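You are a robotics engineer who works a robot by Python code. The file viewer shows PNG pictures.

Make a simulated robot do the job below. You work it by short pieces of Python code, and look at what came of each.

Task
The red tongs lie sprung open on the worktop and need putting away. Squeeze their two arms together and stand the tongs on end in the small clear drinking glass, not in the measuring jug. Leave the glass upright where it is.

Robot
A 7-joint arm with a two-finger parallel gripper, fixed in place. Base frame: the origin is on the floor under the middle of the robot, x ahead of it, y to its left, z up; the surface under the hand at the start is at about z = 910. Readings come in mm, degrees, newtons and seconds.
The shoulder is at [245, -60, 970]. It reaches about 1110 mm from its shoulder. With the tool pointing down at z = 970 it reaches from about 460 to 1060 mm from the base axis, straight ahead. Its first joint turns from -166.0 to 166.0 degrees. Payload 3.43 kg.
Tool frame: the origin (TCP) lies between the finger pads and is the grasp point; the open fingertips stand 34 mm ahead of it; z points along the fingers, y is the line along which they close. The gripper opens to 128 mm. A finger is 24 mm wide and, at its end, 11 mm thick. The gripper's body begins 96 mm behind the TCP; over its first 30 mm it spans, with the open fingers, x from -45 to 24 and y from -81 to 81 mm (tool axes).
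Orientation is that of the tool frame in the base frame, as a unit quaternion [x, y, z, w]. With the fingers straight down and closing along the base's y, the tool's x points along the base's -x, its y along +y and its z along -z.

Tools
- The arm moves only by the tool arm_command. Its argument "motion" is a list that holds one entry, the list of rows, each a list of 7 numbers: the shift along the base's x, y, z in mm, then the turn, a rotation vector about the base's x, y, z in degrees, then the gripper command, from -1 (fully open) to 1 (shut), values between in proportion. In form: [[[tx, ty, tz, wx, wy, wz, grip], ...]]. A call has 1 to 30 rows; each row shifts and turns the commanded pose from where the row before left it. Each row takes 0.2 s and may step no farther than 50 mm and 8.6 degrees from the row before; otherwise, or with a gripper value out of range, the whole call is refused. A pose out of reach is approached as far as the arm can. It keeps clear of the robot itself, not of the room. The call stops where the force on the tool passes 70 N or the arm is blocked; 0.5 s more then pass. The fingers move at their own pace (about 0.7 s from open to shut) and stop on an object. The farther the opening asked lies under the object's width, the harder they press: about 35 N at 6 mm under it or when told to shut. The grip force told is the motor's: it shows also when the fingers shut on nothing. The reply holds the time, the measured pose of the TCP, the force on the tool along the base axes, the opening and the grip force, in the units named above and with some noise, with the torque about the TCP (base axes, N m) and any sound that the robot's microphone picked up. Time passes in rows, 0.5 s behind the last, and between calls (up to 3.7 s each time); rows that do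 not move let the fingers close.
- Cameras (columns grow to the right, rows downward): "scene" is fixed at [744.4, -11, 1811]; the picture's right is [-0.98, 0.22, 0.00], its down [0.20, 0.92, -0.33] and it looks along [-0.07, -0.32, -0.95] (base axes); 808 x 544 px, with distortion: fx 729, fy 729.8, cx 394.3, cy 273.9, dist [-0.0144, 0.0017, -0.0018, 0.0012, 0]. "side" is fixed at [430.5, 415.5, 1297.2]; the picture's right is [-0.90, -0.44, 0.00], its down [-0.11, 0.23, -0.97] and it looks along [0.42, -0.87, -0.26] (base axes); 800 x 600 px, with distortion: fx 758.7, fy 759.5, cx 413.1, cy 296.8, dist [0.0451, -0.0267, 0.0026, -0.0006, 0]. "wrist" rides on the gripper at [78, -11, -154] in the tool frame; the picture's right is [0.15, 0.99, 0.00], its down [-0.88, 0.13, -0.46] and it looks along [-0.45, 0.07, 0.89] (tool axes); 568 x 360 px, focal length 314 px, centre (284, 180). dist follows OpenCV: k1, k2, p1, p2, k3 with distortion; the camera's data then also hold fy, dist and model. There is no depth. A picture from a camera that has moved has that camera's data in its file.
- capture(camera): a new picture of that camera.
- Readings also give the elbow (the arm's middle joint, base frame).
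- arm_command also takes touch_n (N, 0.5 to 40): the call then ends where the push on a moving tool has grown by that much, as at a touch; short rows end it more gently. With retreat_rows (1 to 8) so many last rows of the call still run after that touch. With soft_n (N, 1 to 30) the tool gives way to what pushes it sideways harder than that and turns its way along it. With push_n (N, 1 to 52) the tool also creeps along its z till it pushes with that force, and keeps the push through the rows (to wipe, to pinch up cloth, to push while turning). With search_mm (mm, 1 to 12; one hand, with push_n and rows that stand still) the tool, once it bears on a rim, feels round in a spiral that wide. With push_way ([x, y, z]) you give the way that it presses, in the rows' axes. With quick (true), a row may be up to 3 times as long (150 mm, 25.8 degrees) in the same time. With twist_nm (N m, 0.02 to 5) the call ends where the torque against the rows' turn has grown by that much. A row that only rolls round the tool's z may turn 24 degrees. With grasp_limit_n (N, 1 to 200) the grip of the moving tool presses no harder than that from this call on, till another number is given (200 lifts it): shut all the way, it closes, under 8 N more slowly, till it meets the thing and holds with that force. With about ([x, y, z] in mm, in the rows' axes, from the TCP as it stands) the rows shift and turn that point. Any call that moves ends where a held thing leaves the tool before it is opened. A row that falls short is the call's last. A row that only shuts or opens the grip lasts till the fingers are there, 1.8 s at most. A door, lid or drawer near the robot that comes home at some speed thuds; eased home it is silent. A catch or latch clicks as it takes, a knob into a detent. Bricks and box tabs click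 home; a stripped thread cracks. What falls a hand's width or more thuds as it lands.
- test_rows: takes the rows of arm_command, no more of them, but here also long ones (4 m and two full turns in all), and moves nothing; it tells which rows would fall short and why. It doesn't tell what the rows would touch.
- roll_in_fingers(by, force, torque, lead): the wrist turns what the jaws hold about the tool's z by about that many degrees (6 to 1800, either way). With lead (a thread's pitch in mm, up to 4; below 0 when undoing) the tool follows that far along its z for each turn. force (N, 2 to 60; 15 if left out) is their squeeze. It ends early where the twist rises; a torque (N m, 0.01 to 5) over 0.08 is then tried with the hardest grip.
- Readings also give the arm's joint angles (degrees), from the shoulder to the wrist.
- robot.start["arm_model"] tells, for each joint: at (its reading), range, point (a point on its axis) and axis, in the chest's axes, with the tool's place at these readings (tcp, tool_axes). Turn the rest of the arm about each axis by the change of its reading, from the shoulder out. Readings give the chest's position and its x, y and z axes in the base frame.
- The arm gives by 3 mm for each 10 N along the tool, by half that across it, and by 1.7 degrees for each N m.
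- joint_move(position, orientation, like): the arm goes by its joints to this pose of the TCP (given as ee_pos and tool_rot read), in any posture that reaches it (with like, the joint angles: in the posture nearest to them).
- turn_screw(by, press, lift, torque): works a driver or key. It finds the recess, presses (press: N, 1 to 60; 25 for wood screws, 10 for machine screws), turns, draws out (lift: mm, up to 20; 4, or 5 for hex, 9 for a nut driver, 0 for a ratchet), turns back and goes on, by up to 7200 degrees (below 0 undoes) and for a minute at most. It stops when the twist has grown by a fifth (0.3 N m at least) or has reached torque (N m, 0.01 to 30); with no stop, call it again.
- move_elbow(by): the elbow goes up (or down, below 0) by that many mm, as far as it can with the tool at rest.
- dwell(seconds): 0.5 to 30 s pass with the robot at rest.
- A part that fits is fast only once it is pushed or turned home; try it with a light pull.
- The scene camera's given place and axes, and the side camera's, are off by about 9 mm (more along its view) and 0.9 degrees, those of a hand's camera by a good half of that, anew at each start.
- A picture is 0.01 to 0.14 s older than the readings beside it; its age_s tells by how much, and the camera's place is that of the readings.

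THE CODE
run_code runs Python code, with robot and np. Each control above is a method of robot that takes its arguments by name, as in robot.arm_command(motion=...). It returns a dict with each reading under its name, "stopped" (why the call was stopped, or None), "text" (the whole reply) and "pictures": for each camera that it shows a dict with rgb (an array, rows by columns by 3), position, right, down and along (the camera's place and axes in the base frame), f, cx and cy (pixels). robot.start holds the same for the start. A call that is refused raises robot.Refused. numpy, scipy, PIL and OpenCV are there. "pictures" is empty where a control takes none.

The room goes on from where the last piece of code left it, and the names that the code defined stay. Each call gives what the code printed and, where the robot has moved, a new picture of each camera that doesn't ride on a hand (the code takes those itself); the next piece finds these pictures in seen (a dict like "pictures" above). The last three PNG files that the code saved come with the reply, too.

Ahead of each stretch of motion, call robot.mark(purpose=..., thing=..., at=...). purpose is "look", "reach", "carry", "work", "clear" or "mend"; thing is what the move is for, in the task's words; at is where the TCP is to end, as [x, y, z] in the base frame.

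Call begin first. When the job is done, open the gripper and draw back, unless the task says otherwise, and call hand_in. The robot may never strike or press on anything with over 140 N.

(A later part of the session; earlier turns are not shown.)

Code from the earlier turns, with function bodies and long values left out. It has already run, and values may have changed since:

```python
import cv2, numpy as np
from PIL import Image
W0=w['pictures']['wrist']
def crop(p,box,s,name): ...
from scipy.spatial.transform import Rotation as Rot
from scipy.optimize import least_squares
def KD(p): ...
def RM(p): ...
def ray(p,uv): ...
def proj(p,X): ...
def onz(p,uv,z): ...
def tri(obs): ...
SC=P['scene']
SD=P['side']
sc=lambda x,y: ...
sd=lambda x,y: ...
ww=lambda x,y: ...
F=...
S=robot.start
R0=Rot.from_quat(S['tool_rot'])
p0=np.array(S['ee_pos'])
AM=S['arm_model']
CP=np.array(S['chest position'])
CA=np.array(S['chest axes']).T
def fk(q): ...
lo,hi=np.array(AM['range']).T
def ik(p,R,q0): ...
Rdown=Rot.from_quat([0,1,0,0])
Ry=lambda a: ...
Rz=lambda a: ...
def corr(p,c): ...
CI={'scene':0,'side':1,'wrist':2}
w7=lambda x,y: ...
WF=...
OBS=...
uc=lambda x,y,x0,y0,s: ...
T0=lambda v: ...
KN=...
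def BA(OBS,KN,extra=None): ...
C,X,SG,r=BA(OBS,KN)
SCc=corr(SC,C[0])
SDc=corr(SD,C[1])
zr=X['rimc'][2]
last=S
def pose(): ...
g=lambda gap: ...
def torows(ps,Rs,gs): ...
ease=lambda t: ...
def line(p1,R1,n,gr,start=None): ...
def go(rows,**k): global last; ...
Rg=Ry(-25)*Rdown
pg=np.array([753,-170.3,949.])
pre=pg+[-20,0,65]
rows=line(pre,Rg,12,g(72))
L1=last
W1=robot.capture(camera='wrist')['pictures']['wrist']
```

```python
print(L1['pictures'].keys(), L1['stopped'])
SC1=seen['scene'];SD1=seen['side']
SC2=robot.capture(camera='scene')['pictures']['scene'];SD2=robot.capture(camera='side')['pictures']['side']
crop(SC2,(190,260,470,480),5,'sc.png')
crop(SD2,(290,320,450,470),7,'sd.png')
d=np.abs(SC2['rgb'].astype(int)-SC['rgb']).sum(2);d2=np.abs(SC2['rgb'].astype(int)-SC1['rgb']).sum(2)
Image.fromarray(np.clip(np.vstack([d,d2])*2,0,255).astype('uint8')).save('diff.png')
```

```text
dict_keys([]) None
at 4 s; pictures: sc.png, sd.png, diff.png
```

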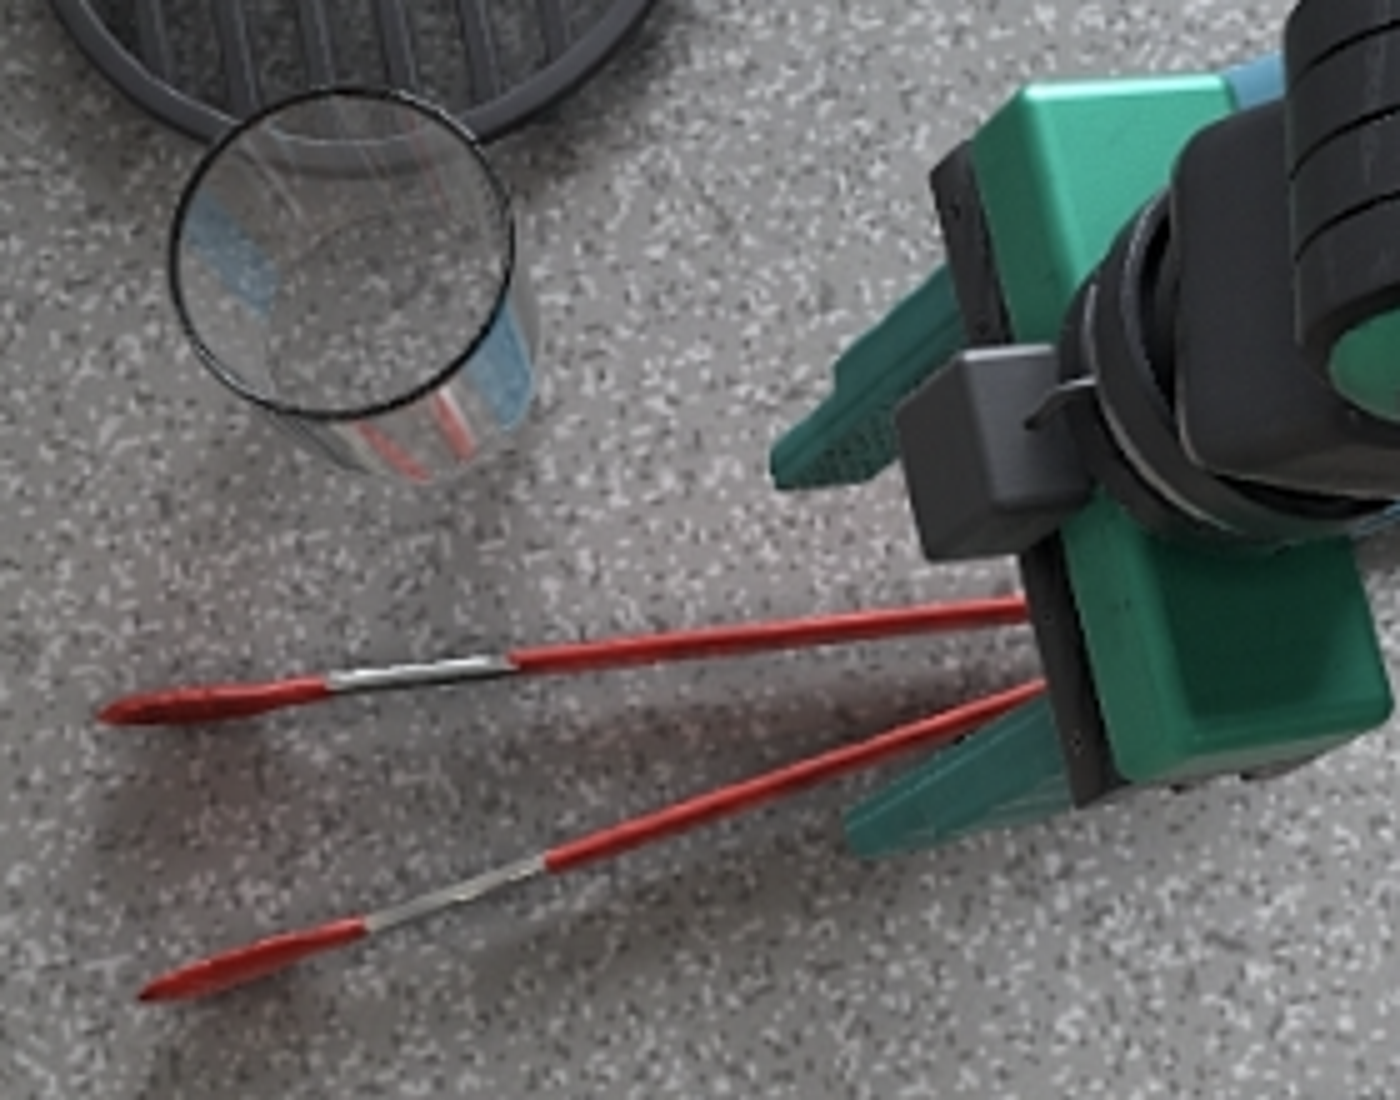

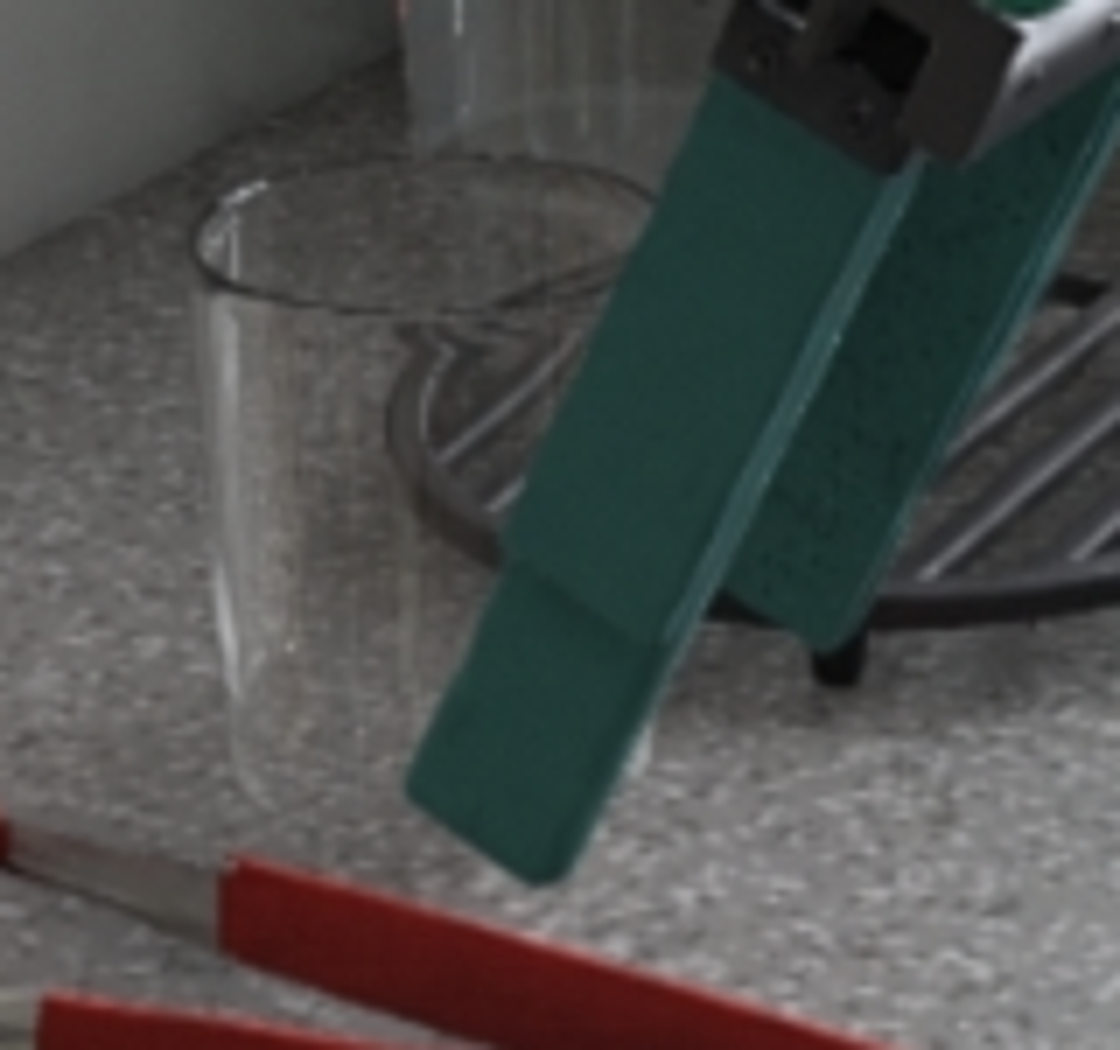

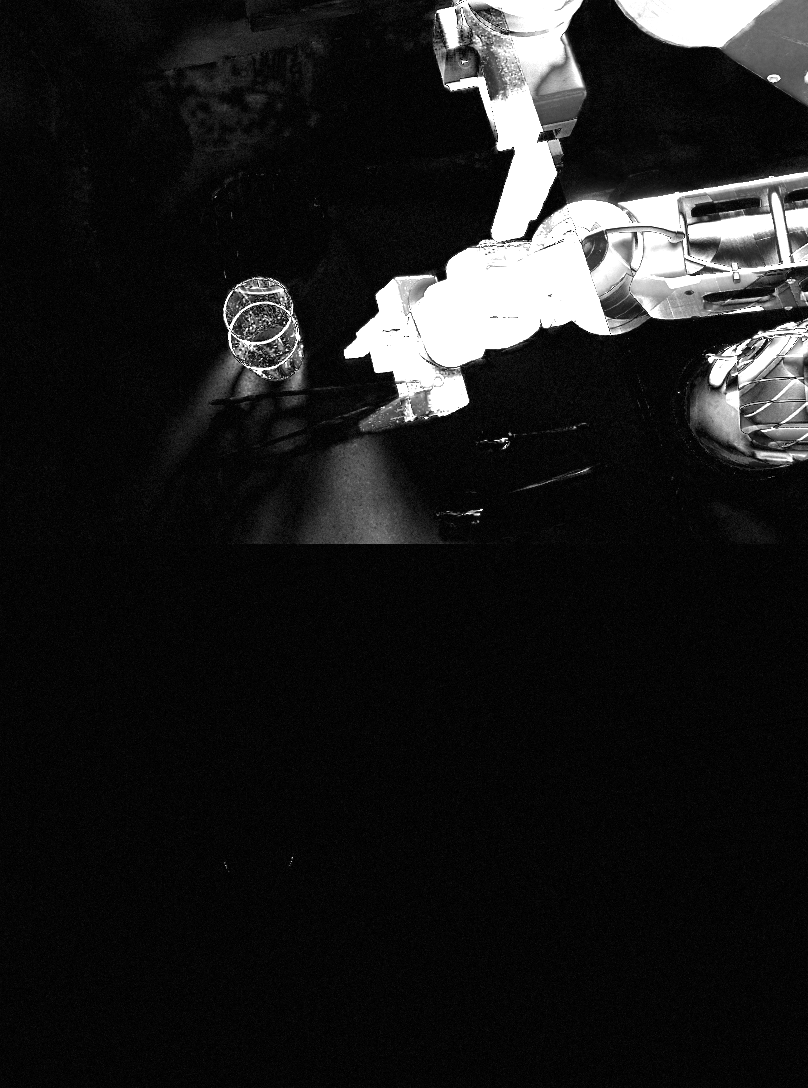

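```python
p1,R1=pose();T1=lambda v:p1+R1.apply(v)
w3=lambda x,y:uc(x,y,0,0,3)
OBS2=OBS+[(k,'wrist',W1,w3(*v),s) for k,v,s in [('hingetop',(923,2),1.2),('tipA',(710,665),.8),('tipB',(880,686),.8),('neckA',(727,590),.8),('neckB',(888,609),.8),('gripA',(749,508),1.5),('gripB',(900,526),1.5)]]
s2=lambda x,y:uc(x,y,190,260,5);d2=lambda x,y:uc(x,y,290,320,7)
h=72.5/2
KN2=KN+[(T1([0,h+11,34]),'side',SD,d2(470,842),1.),
        (T1([-12,h+5.5,34]),'scene',SC,s2(851,842),1.),(T1([-12,-h-5.5,34]),'scene',SC,s2(773,468),1.),
        (T1([12,h,34]),'wrist',W1,w3(1032,446),2.),(T1([12,-h,34]),'wrist',W1,w3(675,395),2.)]
C,X,SG,r=BA(OBS2,KN2)
print(C,r.cost,r.fun[-20:])
for n in X: print(n,X[n],SG[n])
SCc=corr(SC,C[0]);SDc=corr(SD,C[1]);W1c=corr(W1,C[2])
zr=X['rimc'][2]
G=onz(SCc,s2(344,253),zr);print('glass',G,tri([(SCc,s2(344,253)),(SDc,d2(438,236))]))
o,d=ray(SDc,sd(1062,718));t=(X['hingetop'][1]-o[1])/d[1];print('table',o+t*d)
def overlay(p,pc,pts,box,s,name):
    im=np.array(Image.fromarray(p['rgb']).crop(box).resize(((box[2]-box[0])*s,(box[3]-box[1])*s),Image.BICUBIC))
    for u in proj(pc,pts):
        cv2.circle(im,(int((u[0]-box[0]+.5)*s),int((u[1]-box[1]+.5)*s)),2,(255,255,0),-1)
    Image.fromarray(im).save(name)
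a=np.linspace(0,2*np.pi,36,endpoint=False);circ=np.c_[np.cos(a),np.sin(a),0*a]
pts=np.vstack([G+39.5*circ,[G[0],G[1],910]+34*circ])
overlay(W1,W1c,pts,(40,100,260,280),5,'w1.png');overlay(SD2,SDc,pts,(290,320,450,470),6,'sd.png');overlay(SC2,SCc,pts,(200,260,330,390),6,'sc.png')
```

```text
[[ 5.33 -2.03  9.96  0.18 -0.28  0.41]
 [-0.52  9.04 -2.34 -0.17  0.26  0.16]
 [-0.86 -2.23  6.02 -0.41  0.55  0.14]] 30.41929339698562 [ 0.69  0.12 -1.29  0.12  0.42  0.01  0.49 -0.41  0.44 -0.2   0.26  2.24 -0.48 -2.23 -0.25  0.29 -0.83  0.73 -0.02  1.25]
gripA [ 830.74 -192.8   928.81] [1.   0.88 1.19]
gripB [ 830.64 -144.44  928.83] [0.98 0.83 1.14]
hingetop [ 669.79 -169.31  942.05] [0.69 0.7  1.05]
neckA [ 874.15 -197.42  929.1 ] [1.11 0.83 1.14]
neckB [ 875.03 -139.89  928.94] [1.07 0.78 1.08]
rimc [ 842.28 -248.91 1004.1 ] [0.99 0.98 1.19]
ring [ 655.84 -168.97  928.44] [0.77 0.97 1.18]
tipA [ 929.68 -202.09  929.55] [1.27 0.93 1.23]
tipB [ 929.18 -134.63  930.4 ] [1.22 0.86 1.14]
glass [ 843.38 -279.05 1004.1 ] (array([ 843.1, -279.1, 1004.6]), [0.3, 0.3])
table [ 670.1  -169.31  912.33]
at 4 s; pictures: w1.png, sd.png, sc.png
```

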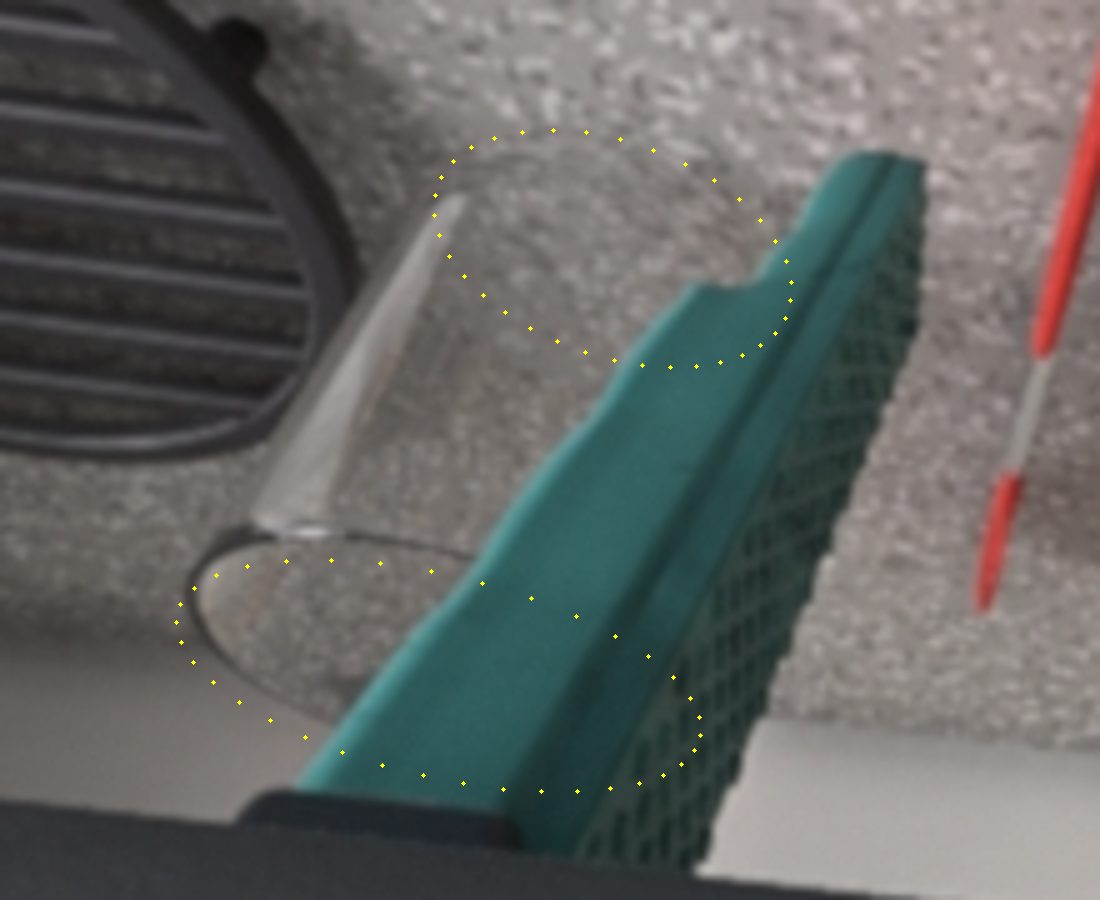

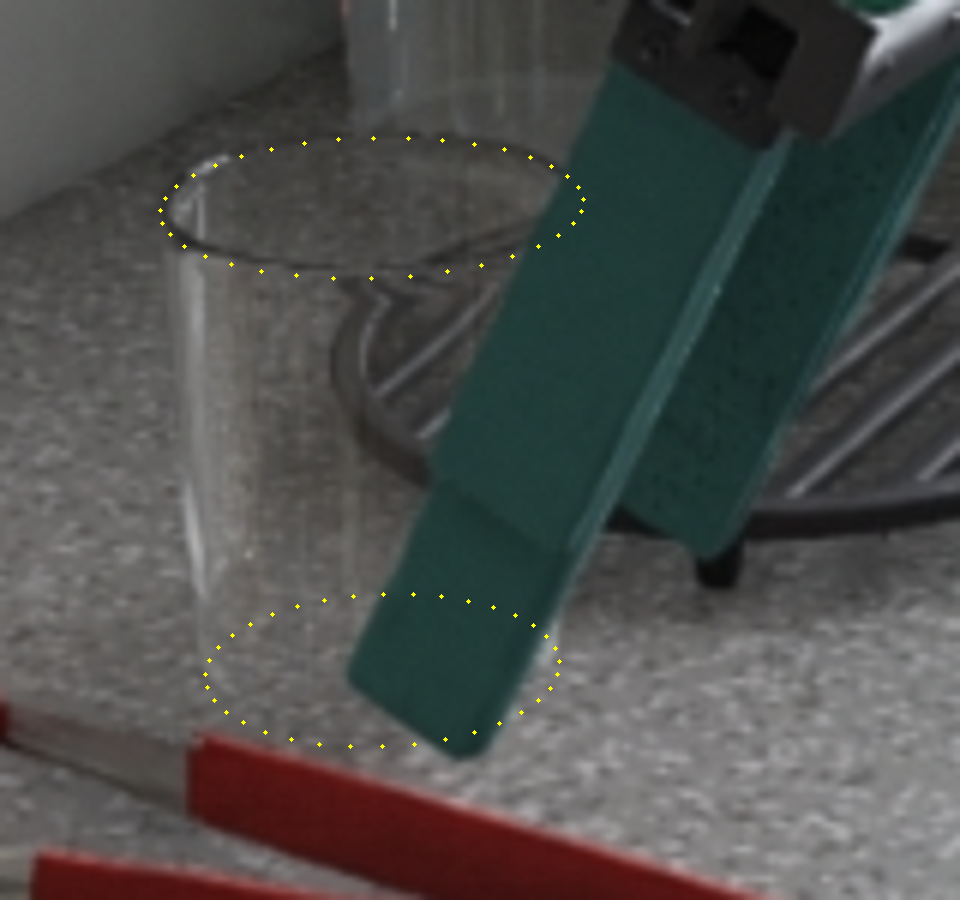

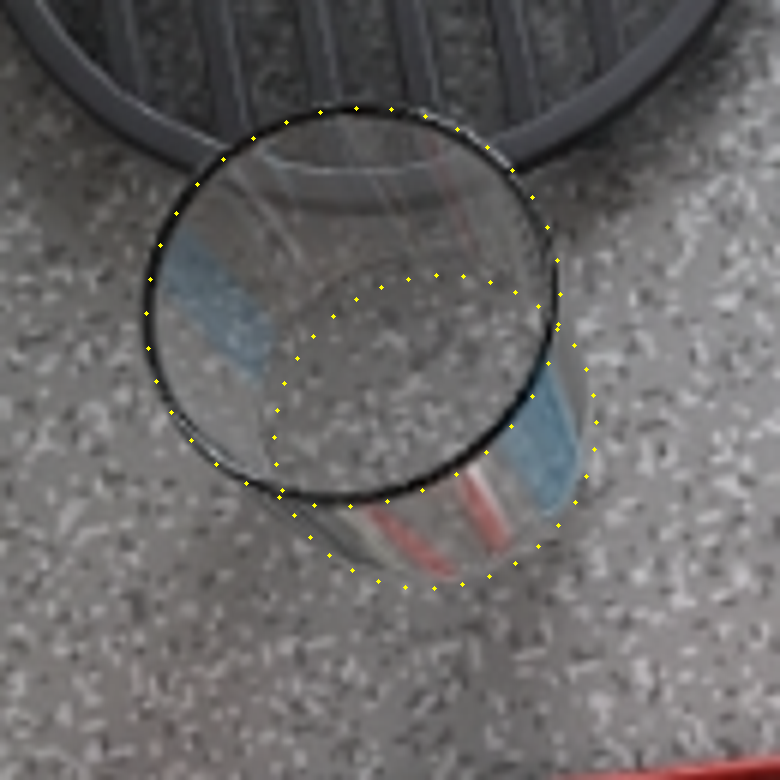

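```python
rimw=[uc(x,y,40,100,5) for x,y in [(470,555),(400,540),(320,532),(250,535),(205,560),(190,600),(205,645),(250,685),(320,720)]]
OBS3=[(n,c,p,uv,(2.5 if c=='wrist' and n[:3] in('tip','nec','gri') else s)) for n,c,p,uv,s in OBS]+[('hingetop','wrist',W1,w3(923,2),1.2)]
def BA2():
    names=sorted(set(o[0] for o in OBS3));X0=np.concatenate([X[n] for n in names]+[G])
    sg=np.r_[5,5,8,.55,.55,.55,5,5,8,.55,.55,.55,3,3,4,.3,.3,.3]
    def f(x):
        Cc=x[:18].reshape(3,6);XX=dict(zip(names+['G'],x[18:].reshape(-1,3)));r=[x[:18]/sg];cache={}
        def cp(c,p):
            if id(p) not in cache: cache[id(p)]=corr(p,Cc[CI[c]])
            return cache[id(p)]
        for n,c,p,uv,s in OBS3+[('G','scene',SC,s2(344,253),.7),('G','side',SD,d2(438,236),.7)]: r.append((proj(cp(c,p),XX[n])[0]-uv)/s)
        for n,c,p,uv,s in OBS2[-6:]: r.append((proj(cp(c,p),XX[n])[0]-uv)/[1.5,6])
        for Xk,c,p,uv,s in KN2: r.append((proj(cp(c,p),Xk)[0]-uv)/s)
        r.append([(np.linalg.norm(onz(cp('wrist',W1),u,XX['G'][2])-XX['G'])-38.5)/1.2 for u in rimw])
        return np.concatenate(r)
    r=least_squares(f,np.r_[C.ravel(),X0]);return r.x[:18].reshape(3,6),dict(zip(names+['G'],r.x[18:].reshape(-1,3))),r
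C,X,r=BA2();print(C,r.cost,r.fun[-29:])
for n in X:print(n,X[n])
SCc=corr(SC,C[0]);SDc=corr(SD,C[1]);G=X['G']
o,d=ray(SDc,sd(1062,718));t=(X['hingetop'][1]-o[1])/d[1];print('table',o+t*d)
```

```text
[[ 3.82 -1.97  9.27  0.21 -0.14  0.55]
 [-2.49  5.04 -3.53 -0.57  0.44 -0.03]
 [-0.37 -0.82  4.61 -0.2   0.39  0.04]] 19.06289266630181 [ 0.53  0.17 -0.7   0.31  0.63 -0.5   0.21 -0.77  0.99 -0.63 -0.22  0.75 -0.56 -1.94 -0.53  0.66 -0.97  0.34  0.3   0.82  0.39  0.43  0.68  1.2
  0.01 -0.8   0.18  0.96  0.84]
gripA [ 830.46 -193.85  925.82]
gripB [ 830.45 -145.28  926.04]
hingetop [ 669.47 -169.52  940.82]
neckA [ 874.2  -198.85  924.88]
neckB [ 875.32 -140.64  925.93]
rimc [ 842.36 -250.06 1001.64]
ring [ 655.09 -169.55  926.69]
tipA [ 930.21 -203.77  925.47]
tipB [ 929.95 -136.17  926.39]
G [ 842.88 -281.4  1001.17]
table [ 669.03 -169.52  910.68]
at 4 s; pictures: none, as the robot has not moved
```

```python
pg=np.array([753,-169.6,949.5])
rows=line(pg,Rg,6,g(72))
rows+=[[0,0,0,0,0,0,g(x)] for x in (50,36,24,12,0,0)]
robot.mark(purpose='reach',thing='red tongs',at=pg.tolist())
go(rows)
W2=robot.capture(camera='wrist')['pictures']['wrist']
crop(W2,(0,0,568,360),2,'w1.png')
crop(robot.capture(camera='side')['pictures']['side'],(190,330,500,530),4,'sd.png')
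```

```text
clock: 8.1
ee_pos: [752.3, -170.6, 948.1]
tool_rot: [0.001, 0.976, 0.001, 0.216]
ft_force: [0.3, 0.0, -0.6]
mean force: [-0.1, -0.05, 0.21]
wrist_torque: [0.02, -0.09, -0.01]
finger_gap: 11.9
grip_force: 34.0
joint angles: [-31.9, 6.2, -54.2, 127.9, -15.4, 23.2, -11.6]
elbow: [324.6, -51.6, 1421.7]
joints allow a turn about the tool's z of: [180.0, -160.0]
chest position: [259.4, 1.1, 966.1]
chest axes: [[0.9999, -0.0002, -0.0137], [0.0002, 1.0, 0.0], [0.0137, 0.0, 0.9999]]
at 8 s; pictures: scene, side, w1.png, sd.png
```

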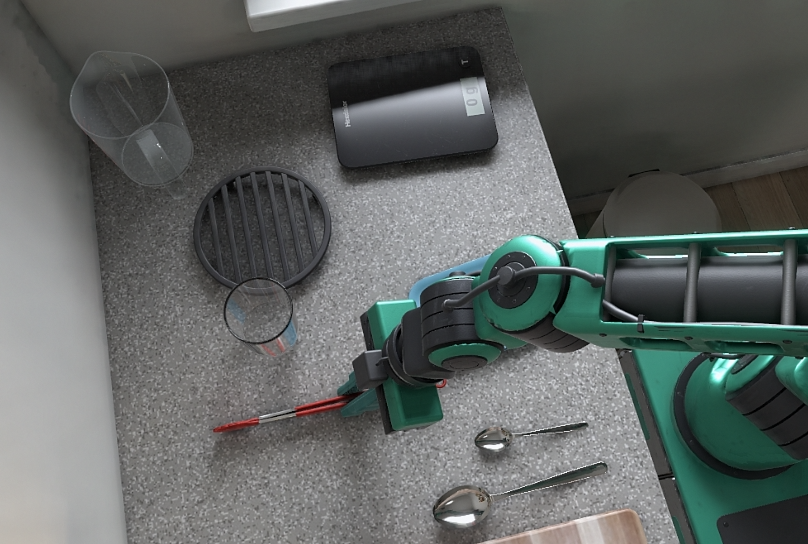

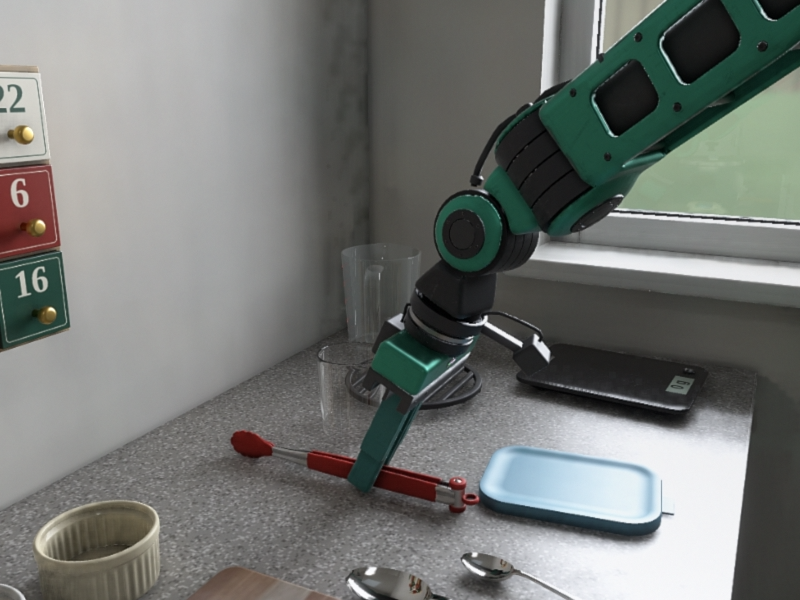

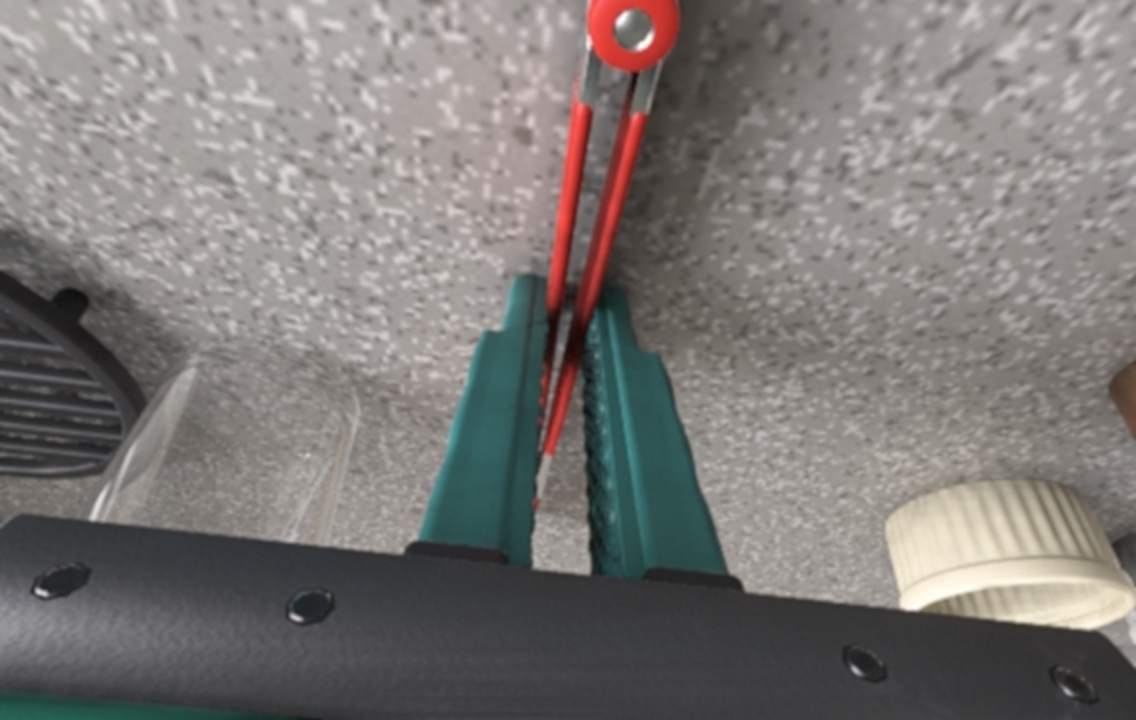

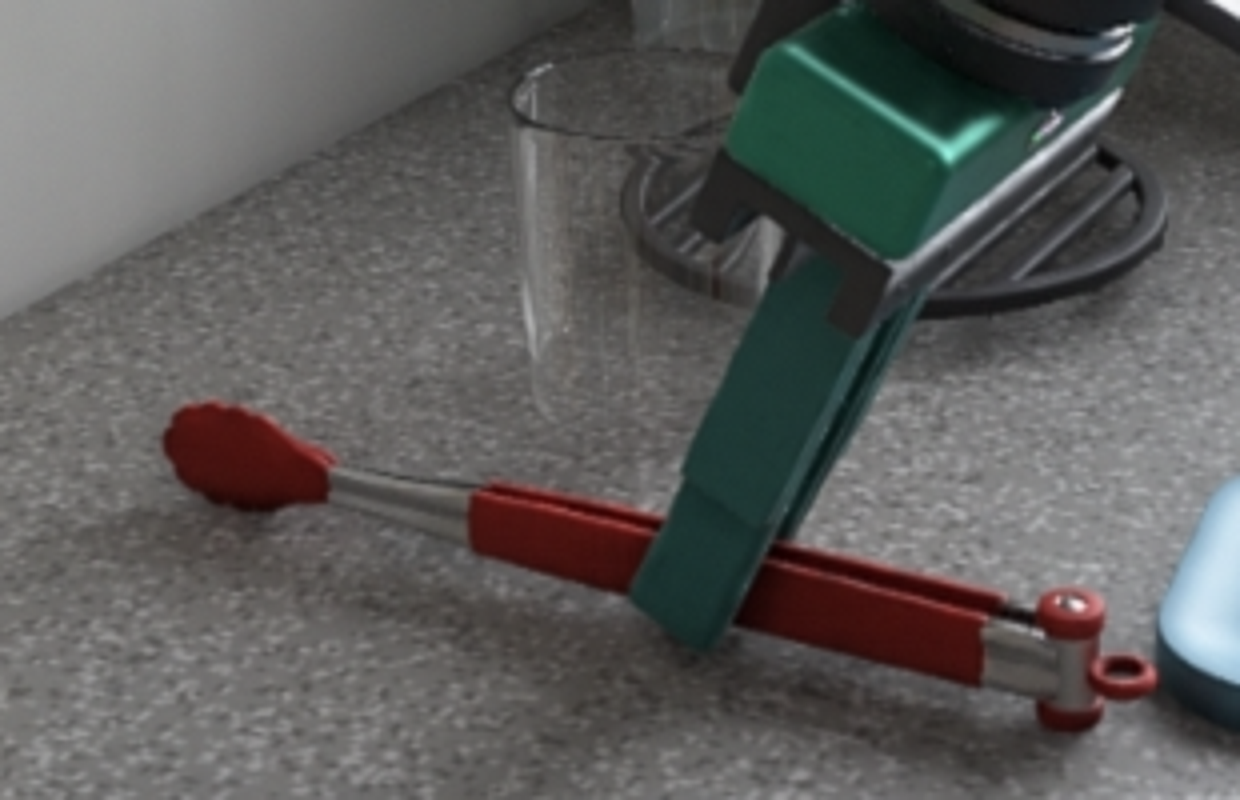

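```python
pG,RG=pose()
tipW=np.array([930.5,-170.6,926.]);ringW=np.array([646,-170.6,926.])
print(proj(SDc,tipW),sd(163,440),proj(SCc,tipW))
tipT=RG.inv().apply(tipW-pG);ringT=RG.inv().apply(ringW-pG);print(tipT,ringT)
def carry(psi,n=24,ztip=1030):
    Re=Rz(psi)*Ry(90)*RG
    pe=np.array([G[0],G[1],ztip])-Re.apply(tipT)
    t=np.arange(n+1)/n;w=(Re*RG.inv()).as_rotvec()
    sr=ease((t-.08)/.92);sz=ease(t/.85);sx=ease((t-.2)/.8)
    ps=[pG+(pe-pG)*[a,a,b] for a,b in zip(sx,sz)];Rs=[Rot.from_rotvec(w*u)*RG for u in sr]
    return ps,Rs
for psi in (90,100,110):
    ps,Rs=carry(psi,28);rows=torows(ps,Rs,[1]*28)
    print(psi,max(np.linalg.norm(r[3:6]) for r in rows),robot.test_rows(motion=[rows])['text'])
    q=np.array(last['joint angles'])
    for i,(p,R) in enumerate(zip(ps,Rs)):
        q,e=ik(p,R,q)
        if i%4==0: print('  ',(p+R.apply(tipT)).round(),(p+R.apply(ringT)).round(),(p+R.apply([78,-11,-154])).round(),q.round(),round(e,1),fk(q)[2][3].round())
```

```text
[[231.  439.2]] (230.375, 439.625) [[212.82 430.4 ]]
[-152.23    0.22   95.23] [105.7   -0.21 -24.82]
90 7.304988782533284 every row is in reach
   [ 930. -171.  926.] [ 646. -171.  926.] [ 617. -182. 1055.] [-30.  10. -54. 126. -19.  23. -11.] 0.0 [ 351.  -37. 1415.]
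   [ 930. -168.  941.] [ 646. -172.  945.] [ 618. -182. 1075.] [-31.   8. -54. 125. -16.  27. -11.] 0.0 [ 338.  -42. 1418.]
   [ 927. -153.  965.] [ 648. -190. 1009.] [ 638. -186. 1141.] [-36.   7. -53. 116.  -8.  42. -20.] 0.0 [ 329.  -40. 1420.]
   [ 916. -146.  985.] [ 672. -227. 1106.] [ 687. -190. 1232.] [-43.  14. -59. 101.   3.  62. -43.] 0.0 [ 366.    4. 1407.]
   [ 892. -167. 1002.] [ 721. -261. 1209.] [ 754. -183. 1312.] [-48.  31. -75.  87.   2.  74. -70.] 0.0 [ 437.   94. 1357.]
   [ 864. -215. 1020.] [ 781. -278. 1285.] [ 812. -168. 1352.] [-49.  45. -90.  81.  -5.  73. -92.] 0.0 [ 490.  155. 1292.]
   [ 847. -262. 1029.] [ 827. -282. 1312.] [ 844. -156. 1352.] [ -49.   54.  -98.   83.   -9.   63. -106.] 0.0 [ 517.  189. 1243.]
   [ 843. -281. 1030.] [ 843. -281. 1314.] [ 854. -153. 1344.] [ -49.   57. -101.   85.  -10.   59. -111.] 0.0 [ 524.  201. 1224.]
100 7.666096190771747 every row is in reach
   [ 930. -171.  926.] [ 646. -171.  926.] [ 617. -182. 1055.] [-30.  10. -54. 126. -19.  23. -11.] 0.0 [ 351.  -37. 1415.]
   [ 930. -168.  941.] [ 646. -173.  945.] [ 618. -182. 1074.] [-31.   8. -54. 125. -16.  26. -11.] 0.0 [ 338.  -42. 1418.]
   [ 927. -151.  967.] [ 648. -192. 1008.] [ 636. -186. 1140.] [-37.   6. -53. 117.  -6.  41. -21.] 0.0 [ 325.  -41. 1420.]
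   [ 916. -141.  988.] [ 672. -231. 1105.] [ 683. -191. 1230.] [-45.  12. -58. 103.   7.  59. -47.] 0.0 [ 355.   -1. 1411.]
   [ 890. -162. 1004.] [ 723. -266. 1209.] [ 745. -183. 1310.] [-52.  28. -75.  91.  11.  68. -79.] 0.0 [ 413.   92. 1368.]
   [ 862. -212. 1021.] [ 783. -282. 1285.] [ 796. -168. 1351.] [ -54.   41.  -88.   88.    6.   63. -103.] 0.0 [ 454.  159. 1314.]
   [ 847. -261. 1029.] [ 827. -283. 1312.] [ 824. -156. 1351.] [ -55.   48.  -95.   91.    3.   53. -118.] 0.0 [ 471.  194. 1278.]
   [ 843. -281. 1030.] [ 843. -281. 1314.] [ 831. -153. 1344.] [ -56.   50.  -96.   93.    2.   47. -123.] 0.0 [ 476.  204. 1266.]
110 8.044318817473195 every row is in reach
   [ 930. -171.  926.] [ 646. -171.  926.] [ 617. -182. 1055.] [-30.  10. -54. 126. -19.  23. -11.] 0.0 [ 351.  -37. 1415.]
   [ 930. -168.  942.] [ 646. -173.  945.] [ 618. -182. 1074.] [-32.   8. -54. 125. -16.  26. -12.] 0.0 [ 338.  -42. 1418.]
   [ 927. -149.  969.] [ 648. -194. 1007.] [ 635. -186. 1138.] [-37.   6. -53. 117.  -5.  40. -23.] 0.0 [ 322.  -43. 1421.]
   [ 915. -136.  991.] [ 673. -236. 1103.] [ 679. -191. 1228.] [-46.  10. -57. 105.  12.  55. -51.] 0.0 [ 343.   -9. 1414.]
   [ 889. -156. 1006.] [ 725. -272. 1208.] [ 735. -185. 1307.] [-55.  23. -72.  95.  20.  61. -87.] 0.0 [ 387.   77. 1384.]
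   [ 861. -208. 1022.] [ 785. -285. 1285.] [ 780. -170. 1349.] [ -59.   34.  -84.   94.   17.   54. -113.] 0.0 [ 412.  141. 1347.]
   [ 846. -260. 1030.] [ 828. -284. 1313.] [ 803. -159. 1351.] [ -61.   38.  -89.   98.   14.   41. -129.] 0.0 [ 419.  170. 1327.]
   [ 843. -281. 1030.] [ 843. -281. 1314.] [ 809. -157. 1344.] [ -62.   40.  -91.  100.   13.   36. -134.] 0.0 [ 421.  177. 1321.]
at 8 s; pictures: scene, side
```

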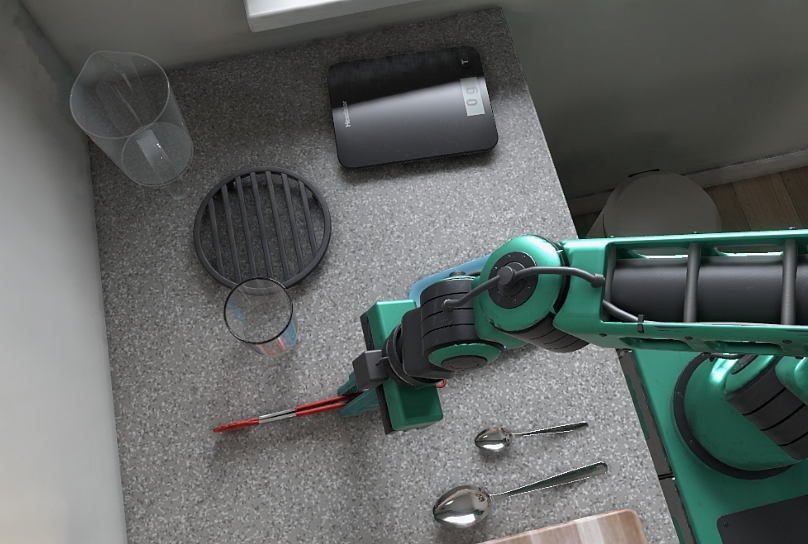

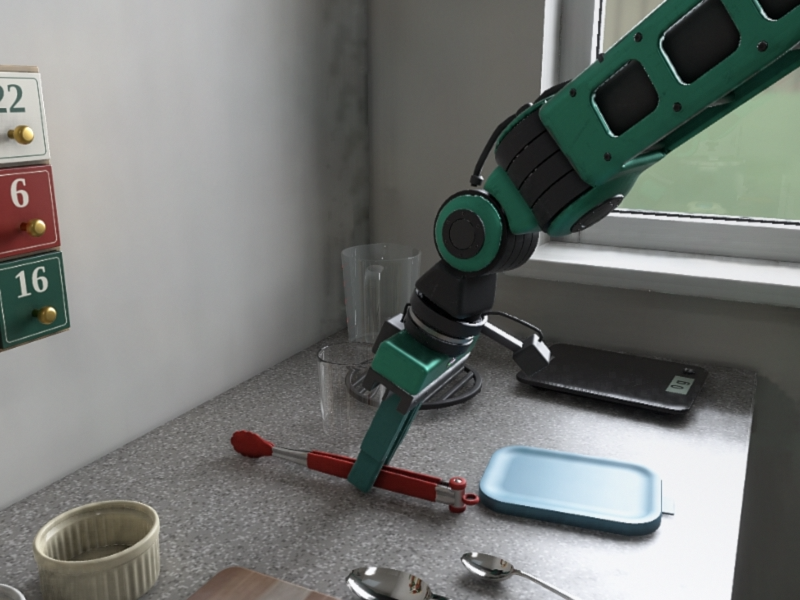

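```python
ps,Rs=carry(110,28,1035);rows=torows(ps,Rs,[1]*28)
Re=Rs[-1]
robot.mark(purpose='carry',thing='red tongs',at=ps[-1].round(1).tolist())
go(rows)
W3=robot.capture(camera='wrist')['pictures']['wrist']
crop(W3,(0,0,568,360),2,'w1.png')
SD3=robot.capture(camera='side')['pictures']['side'];SC3=robot.capture(camera='scene')['pictures']['scene']
p,R=pose();print(p+R.apply(tipT),p+R.apply(ringT))
pts=np.vstack([G+39.5*circ,p+R.apply(tipT),p+R.apply(ringT)])
overlay(SD3,SDc,pts,(250,40,470,460),3,'sd.png');overlay(SC3,SCc,pts,(150,160,380,390),4,'sc.png')
```

```text
clock: 14.0
ee_pos: [834.6, -259.3, 1212.8]
tool_rot: [0.692, -0.485, 0.439, 0.305]
ft_force: [-0.6, 0.3, -0.1]
wrist_torque: [0.04, 0.01, -0.02]
finger_gap: 11.9
grip_force: 33.8
joint angles: [-64.9, 35.4, -89.9, 100.7, 19.5, 35.4, -137.8]
elbow: [393.1, 160.8, 1343.3]
joints allow a turn about the tool's z of: [320.0, -60.0]
chest position: [259.5, 1.1, 966.1]
chest axes: [[0.9999, -0.0001, -0.0138], [0.0001, 1.0, 0.0], [0.0138, 0.0, 0.9999]]
[ 842.17 -278.71 1034.45] [ 842.28 -280.83 1318.94]
at 14 s; pictures: scene, side, w1.png, sd.png, sc.png
```

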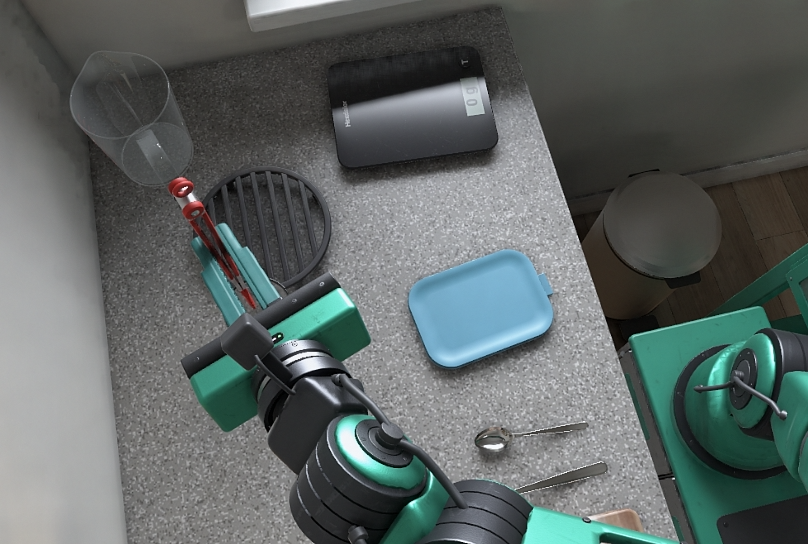

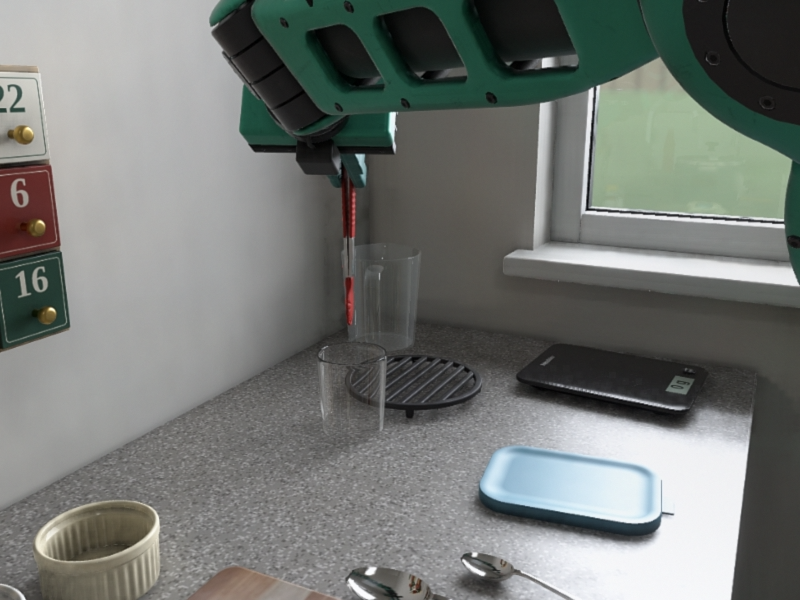

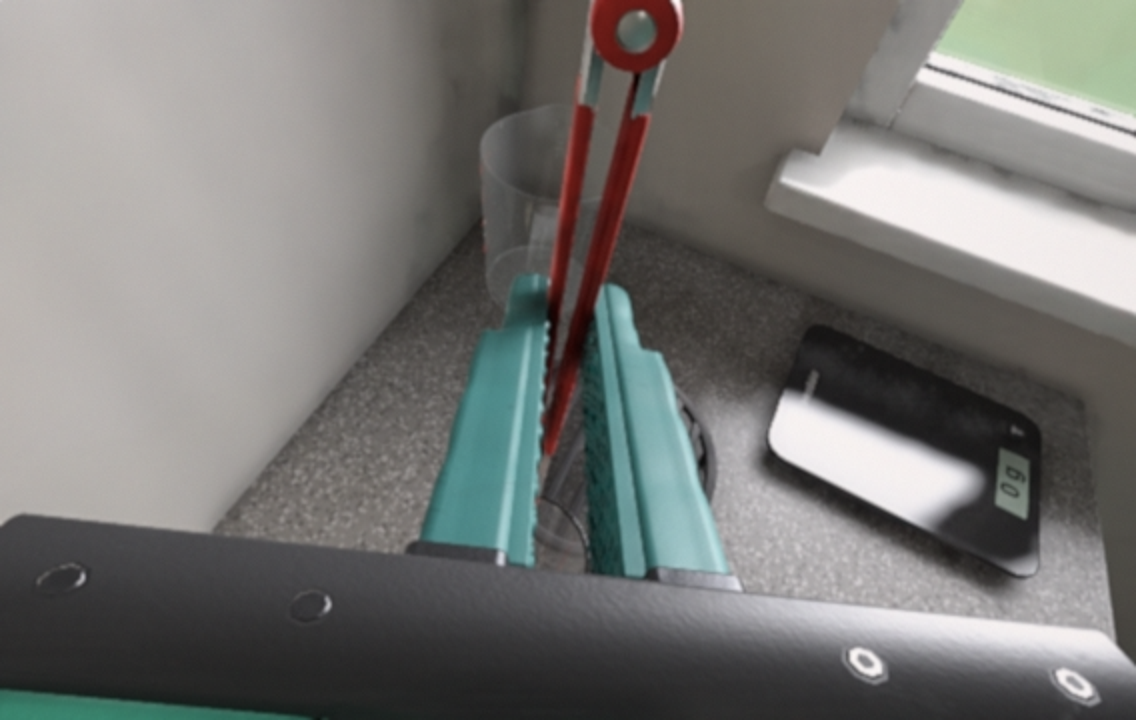

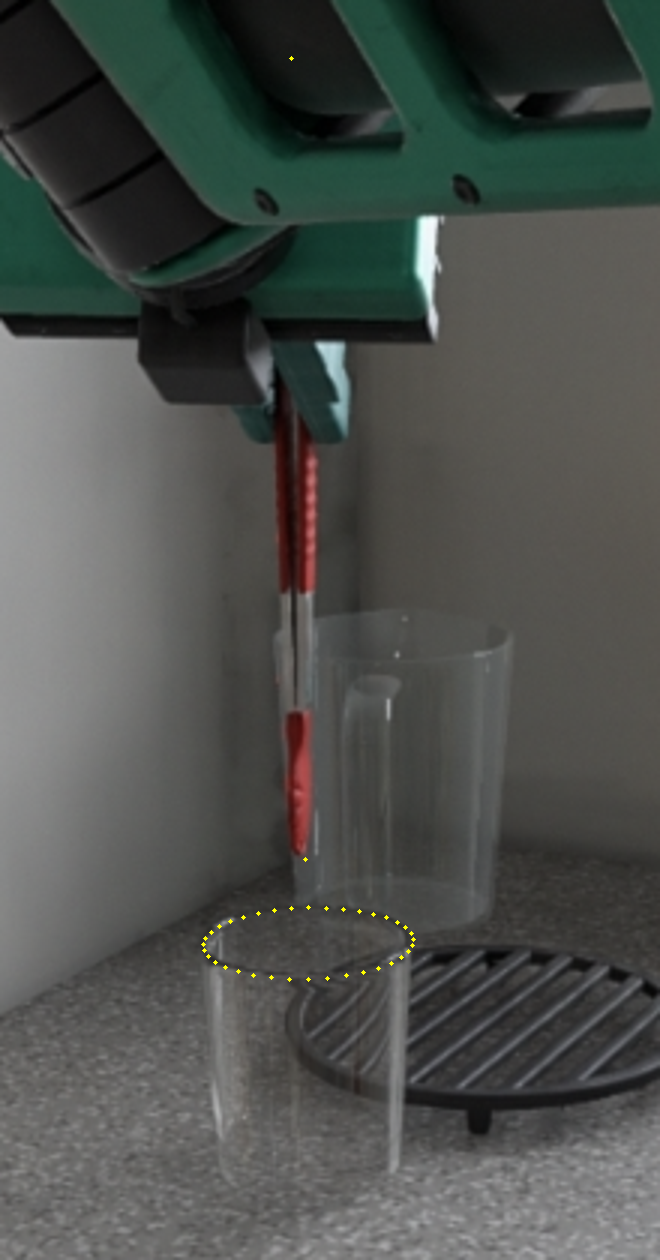

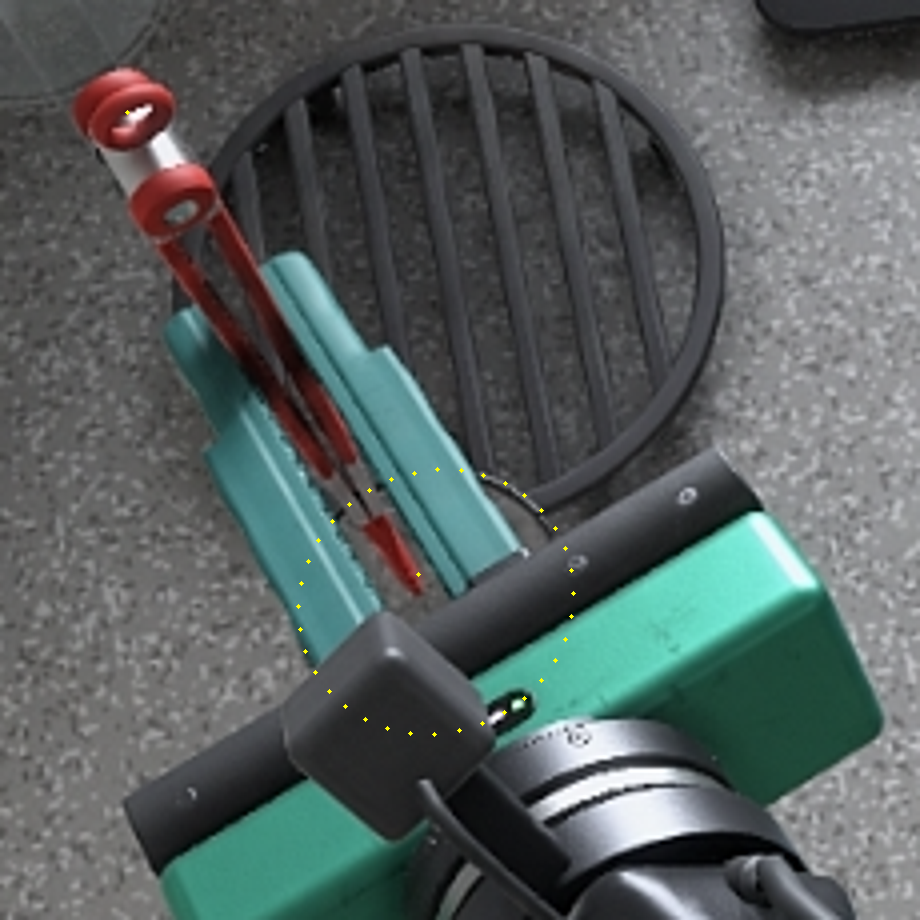

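```python
p,R=pose()
robot.mark(purpose='carry',thing='red tongs',at=(p+[-1.5,-3.5,-117]).round(1).tolist())
s=ease(np.arange(9)/8);sx=ease(np.arange(9)/4)
rows=[[float(-1.5*(sx[i+1]-sx[i])),float(-3.0*(sx[i+1]-sx[i])),float(-96*(s[i+1]-s[i])),0,0,0,1] for i in range(8)]
go(rows)
if last['stopped'] is None and abs(last['ft_force'][2])<2.5:
    go([[0,0,-2.5,0,0,0,1]]*11,touch_n=2.0)
p,R=pose();print(p+R.apply(tipT),p+R.apply(ringT),last['stopped'])
W4=robot.capture(camera='wrist')['pictures']['wrist']
crop(W4,(0,0,568,360),2,'w1.png')
SD4=robot.capture(camera='side')['pictures']['side']
pts=np.vstack([G+39.5*circ,[G[0],G[1],910.5]+34*circ,p+R.apply(tipT)])
overlay(SD4,SDc,pts,(270,260,440,460),5,'sd.png')
```

```text
clock: 15.9
ee_pos: [832.7, -263.0, 1116.7]
tool_rot: [0.691, -0.485, 0.44, 0.306]
ft_force: [-0.6, 0.1, -1.9]
wrist_torque: [0.04, 0.01, 0.03]
finger_gap: 11.9
grip_force: 34.1
joint angles: [-62.1, 38.2, -83.0, 110.2, 18.9, 25.9, -129.1]
elbow: [417.3, 175.3, 1326.3]
joints allow a turn about the tool's z of: [310.0, -50.0]
chest position: [259.5, 1.1, 966.1]
chest axes: [[0.9999, -0.0001, -0.0138], [0.0001, 1.0, 0.0], [0.0138, 0.0, 0.9999]]
clock: 18.1
ee_pos: [834.7, -263.5, 1100.9]
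tool_rot: [0.691, -0.485, 0.44, 0.306]
ft_force: [-0.3, 0.1, 3.2]
wrist_torque: [0.04, -0.13, 0.01]
finger_gap: 11.9
grip_force: 33.7
joint angles: [-61.2, 39.0, -81.5, 111.5, 18.7, 24.5, -127.4]
elbow: [422.0, 176.0, 1322.0]
joints allow a turn about the tool's z of: [310.0, -50.0]
chest position: [259.3, 1.2, 966.2]
chest axes: [[0.9999, -0.0001, -0.0136], [0.0001, 1.0, -0.0001], [0.0136, 0.0001, 0.9999]]
stopped in row 9: the force on the tool changed by as much as was asked; the commanded pose now lies on the row's line, as far along as the tool got
[ 842.47 -283.45  922.62] [ 842.22 -284.72 1207.11] stopped in row 9: the force on the tool changed by as much as was asked; the commanded pose now lies on the row's line, as far along as the tool got
at 18 s; pictures: scene, side, w1.png, sd.png
```

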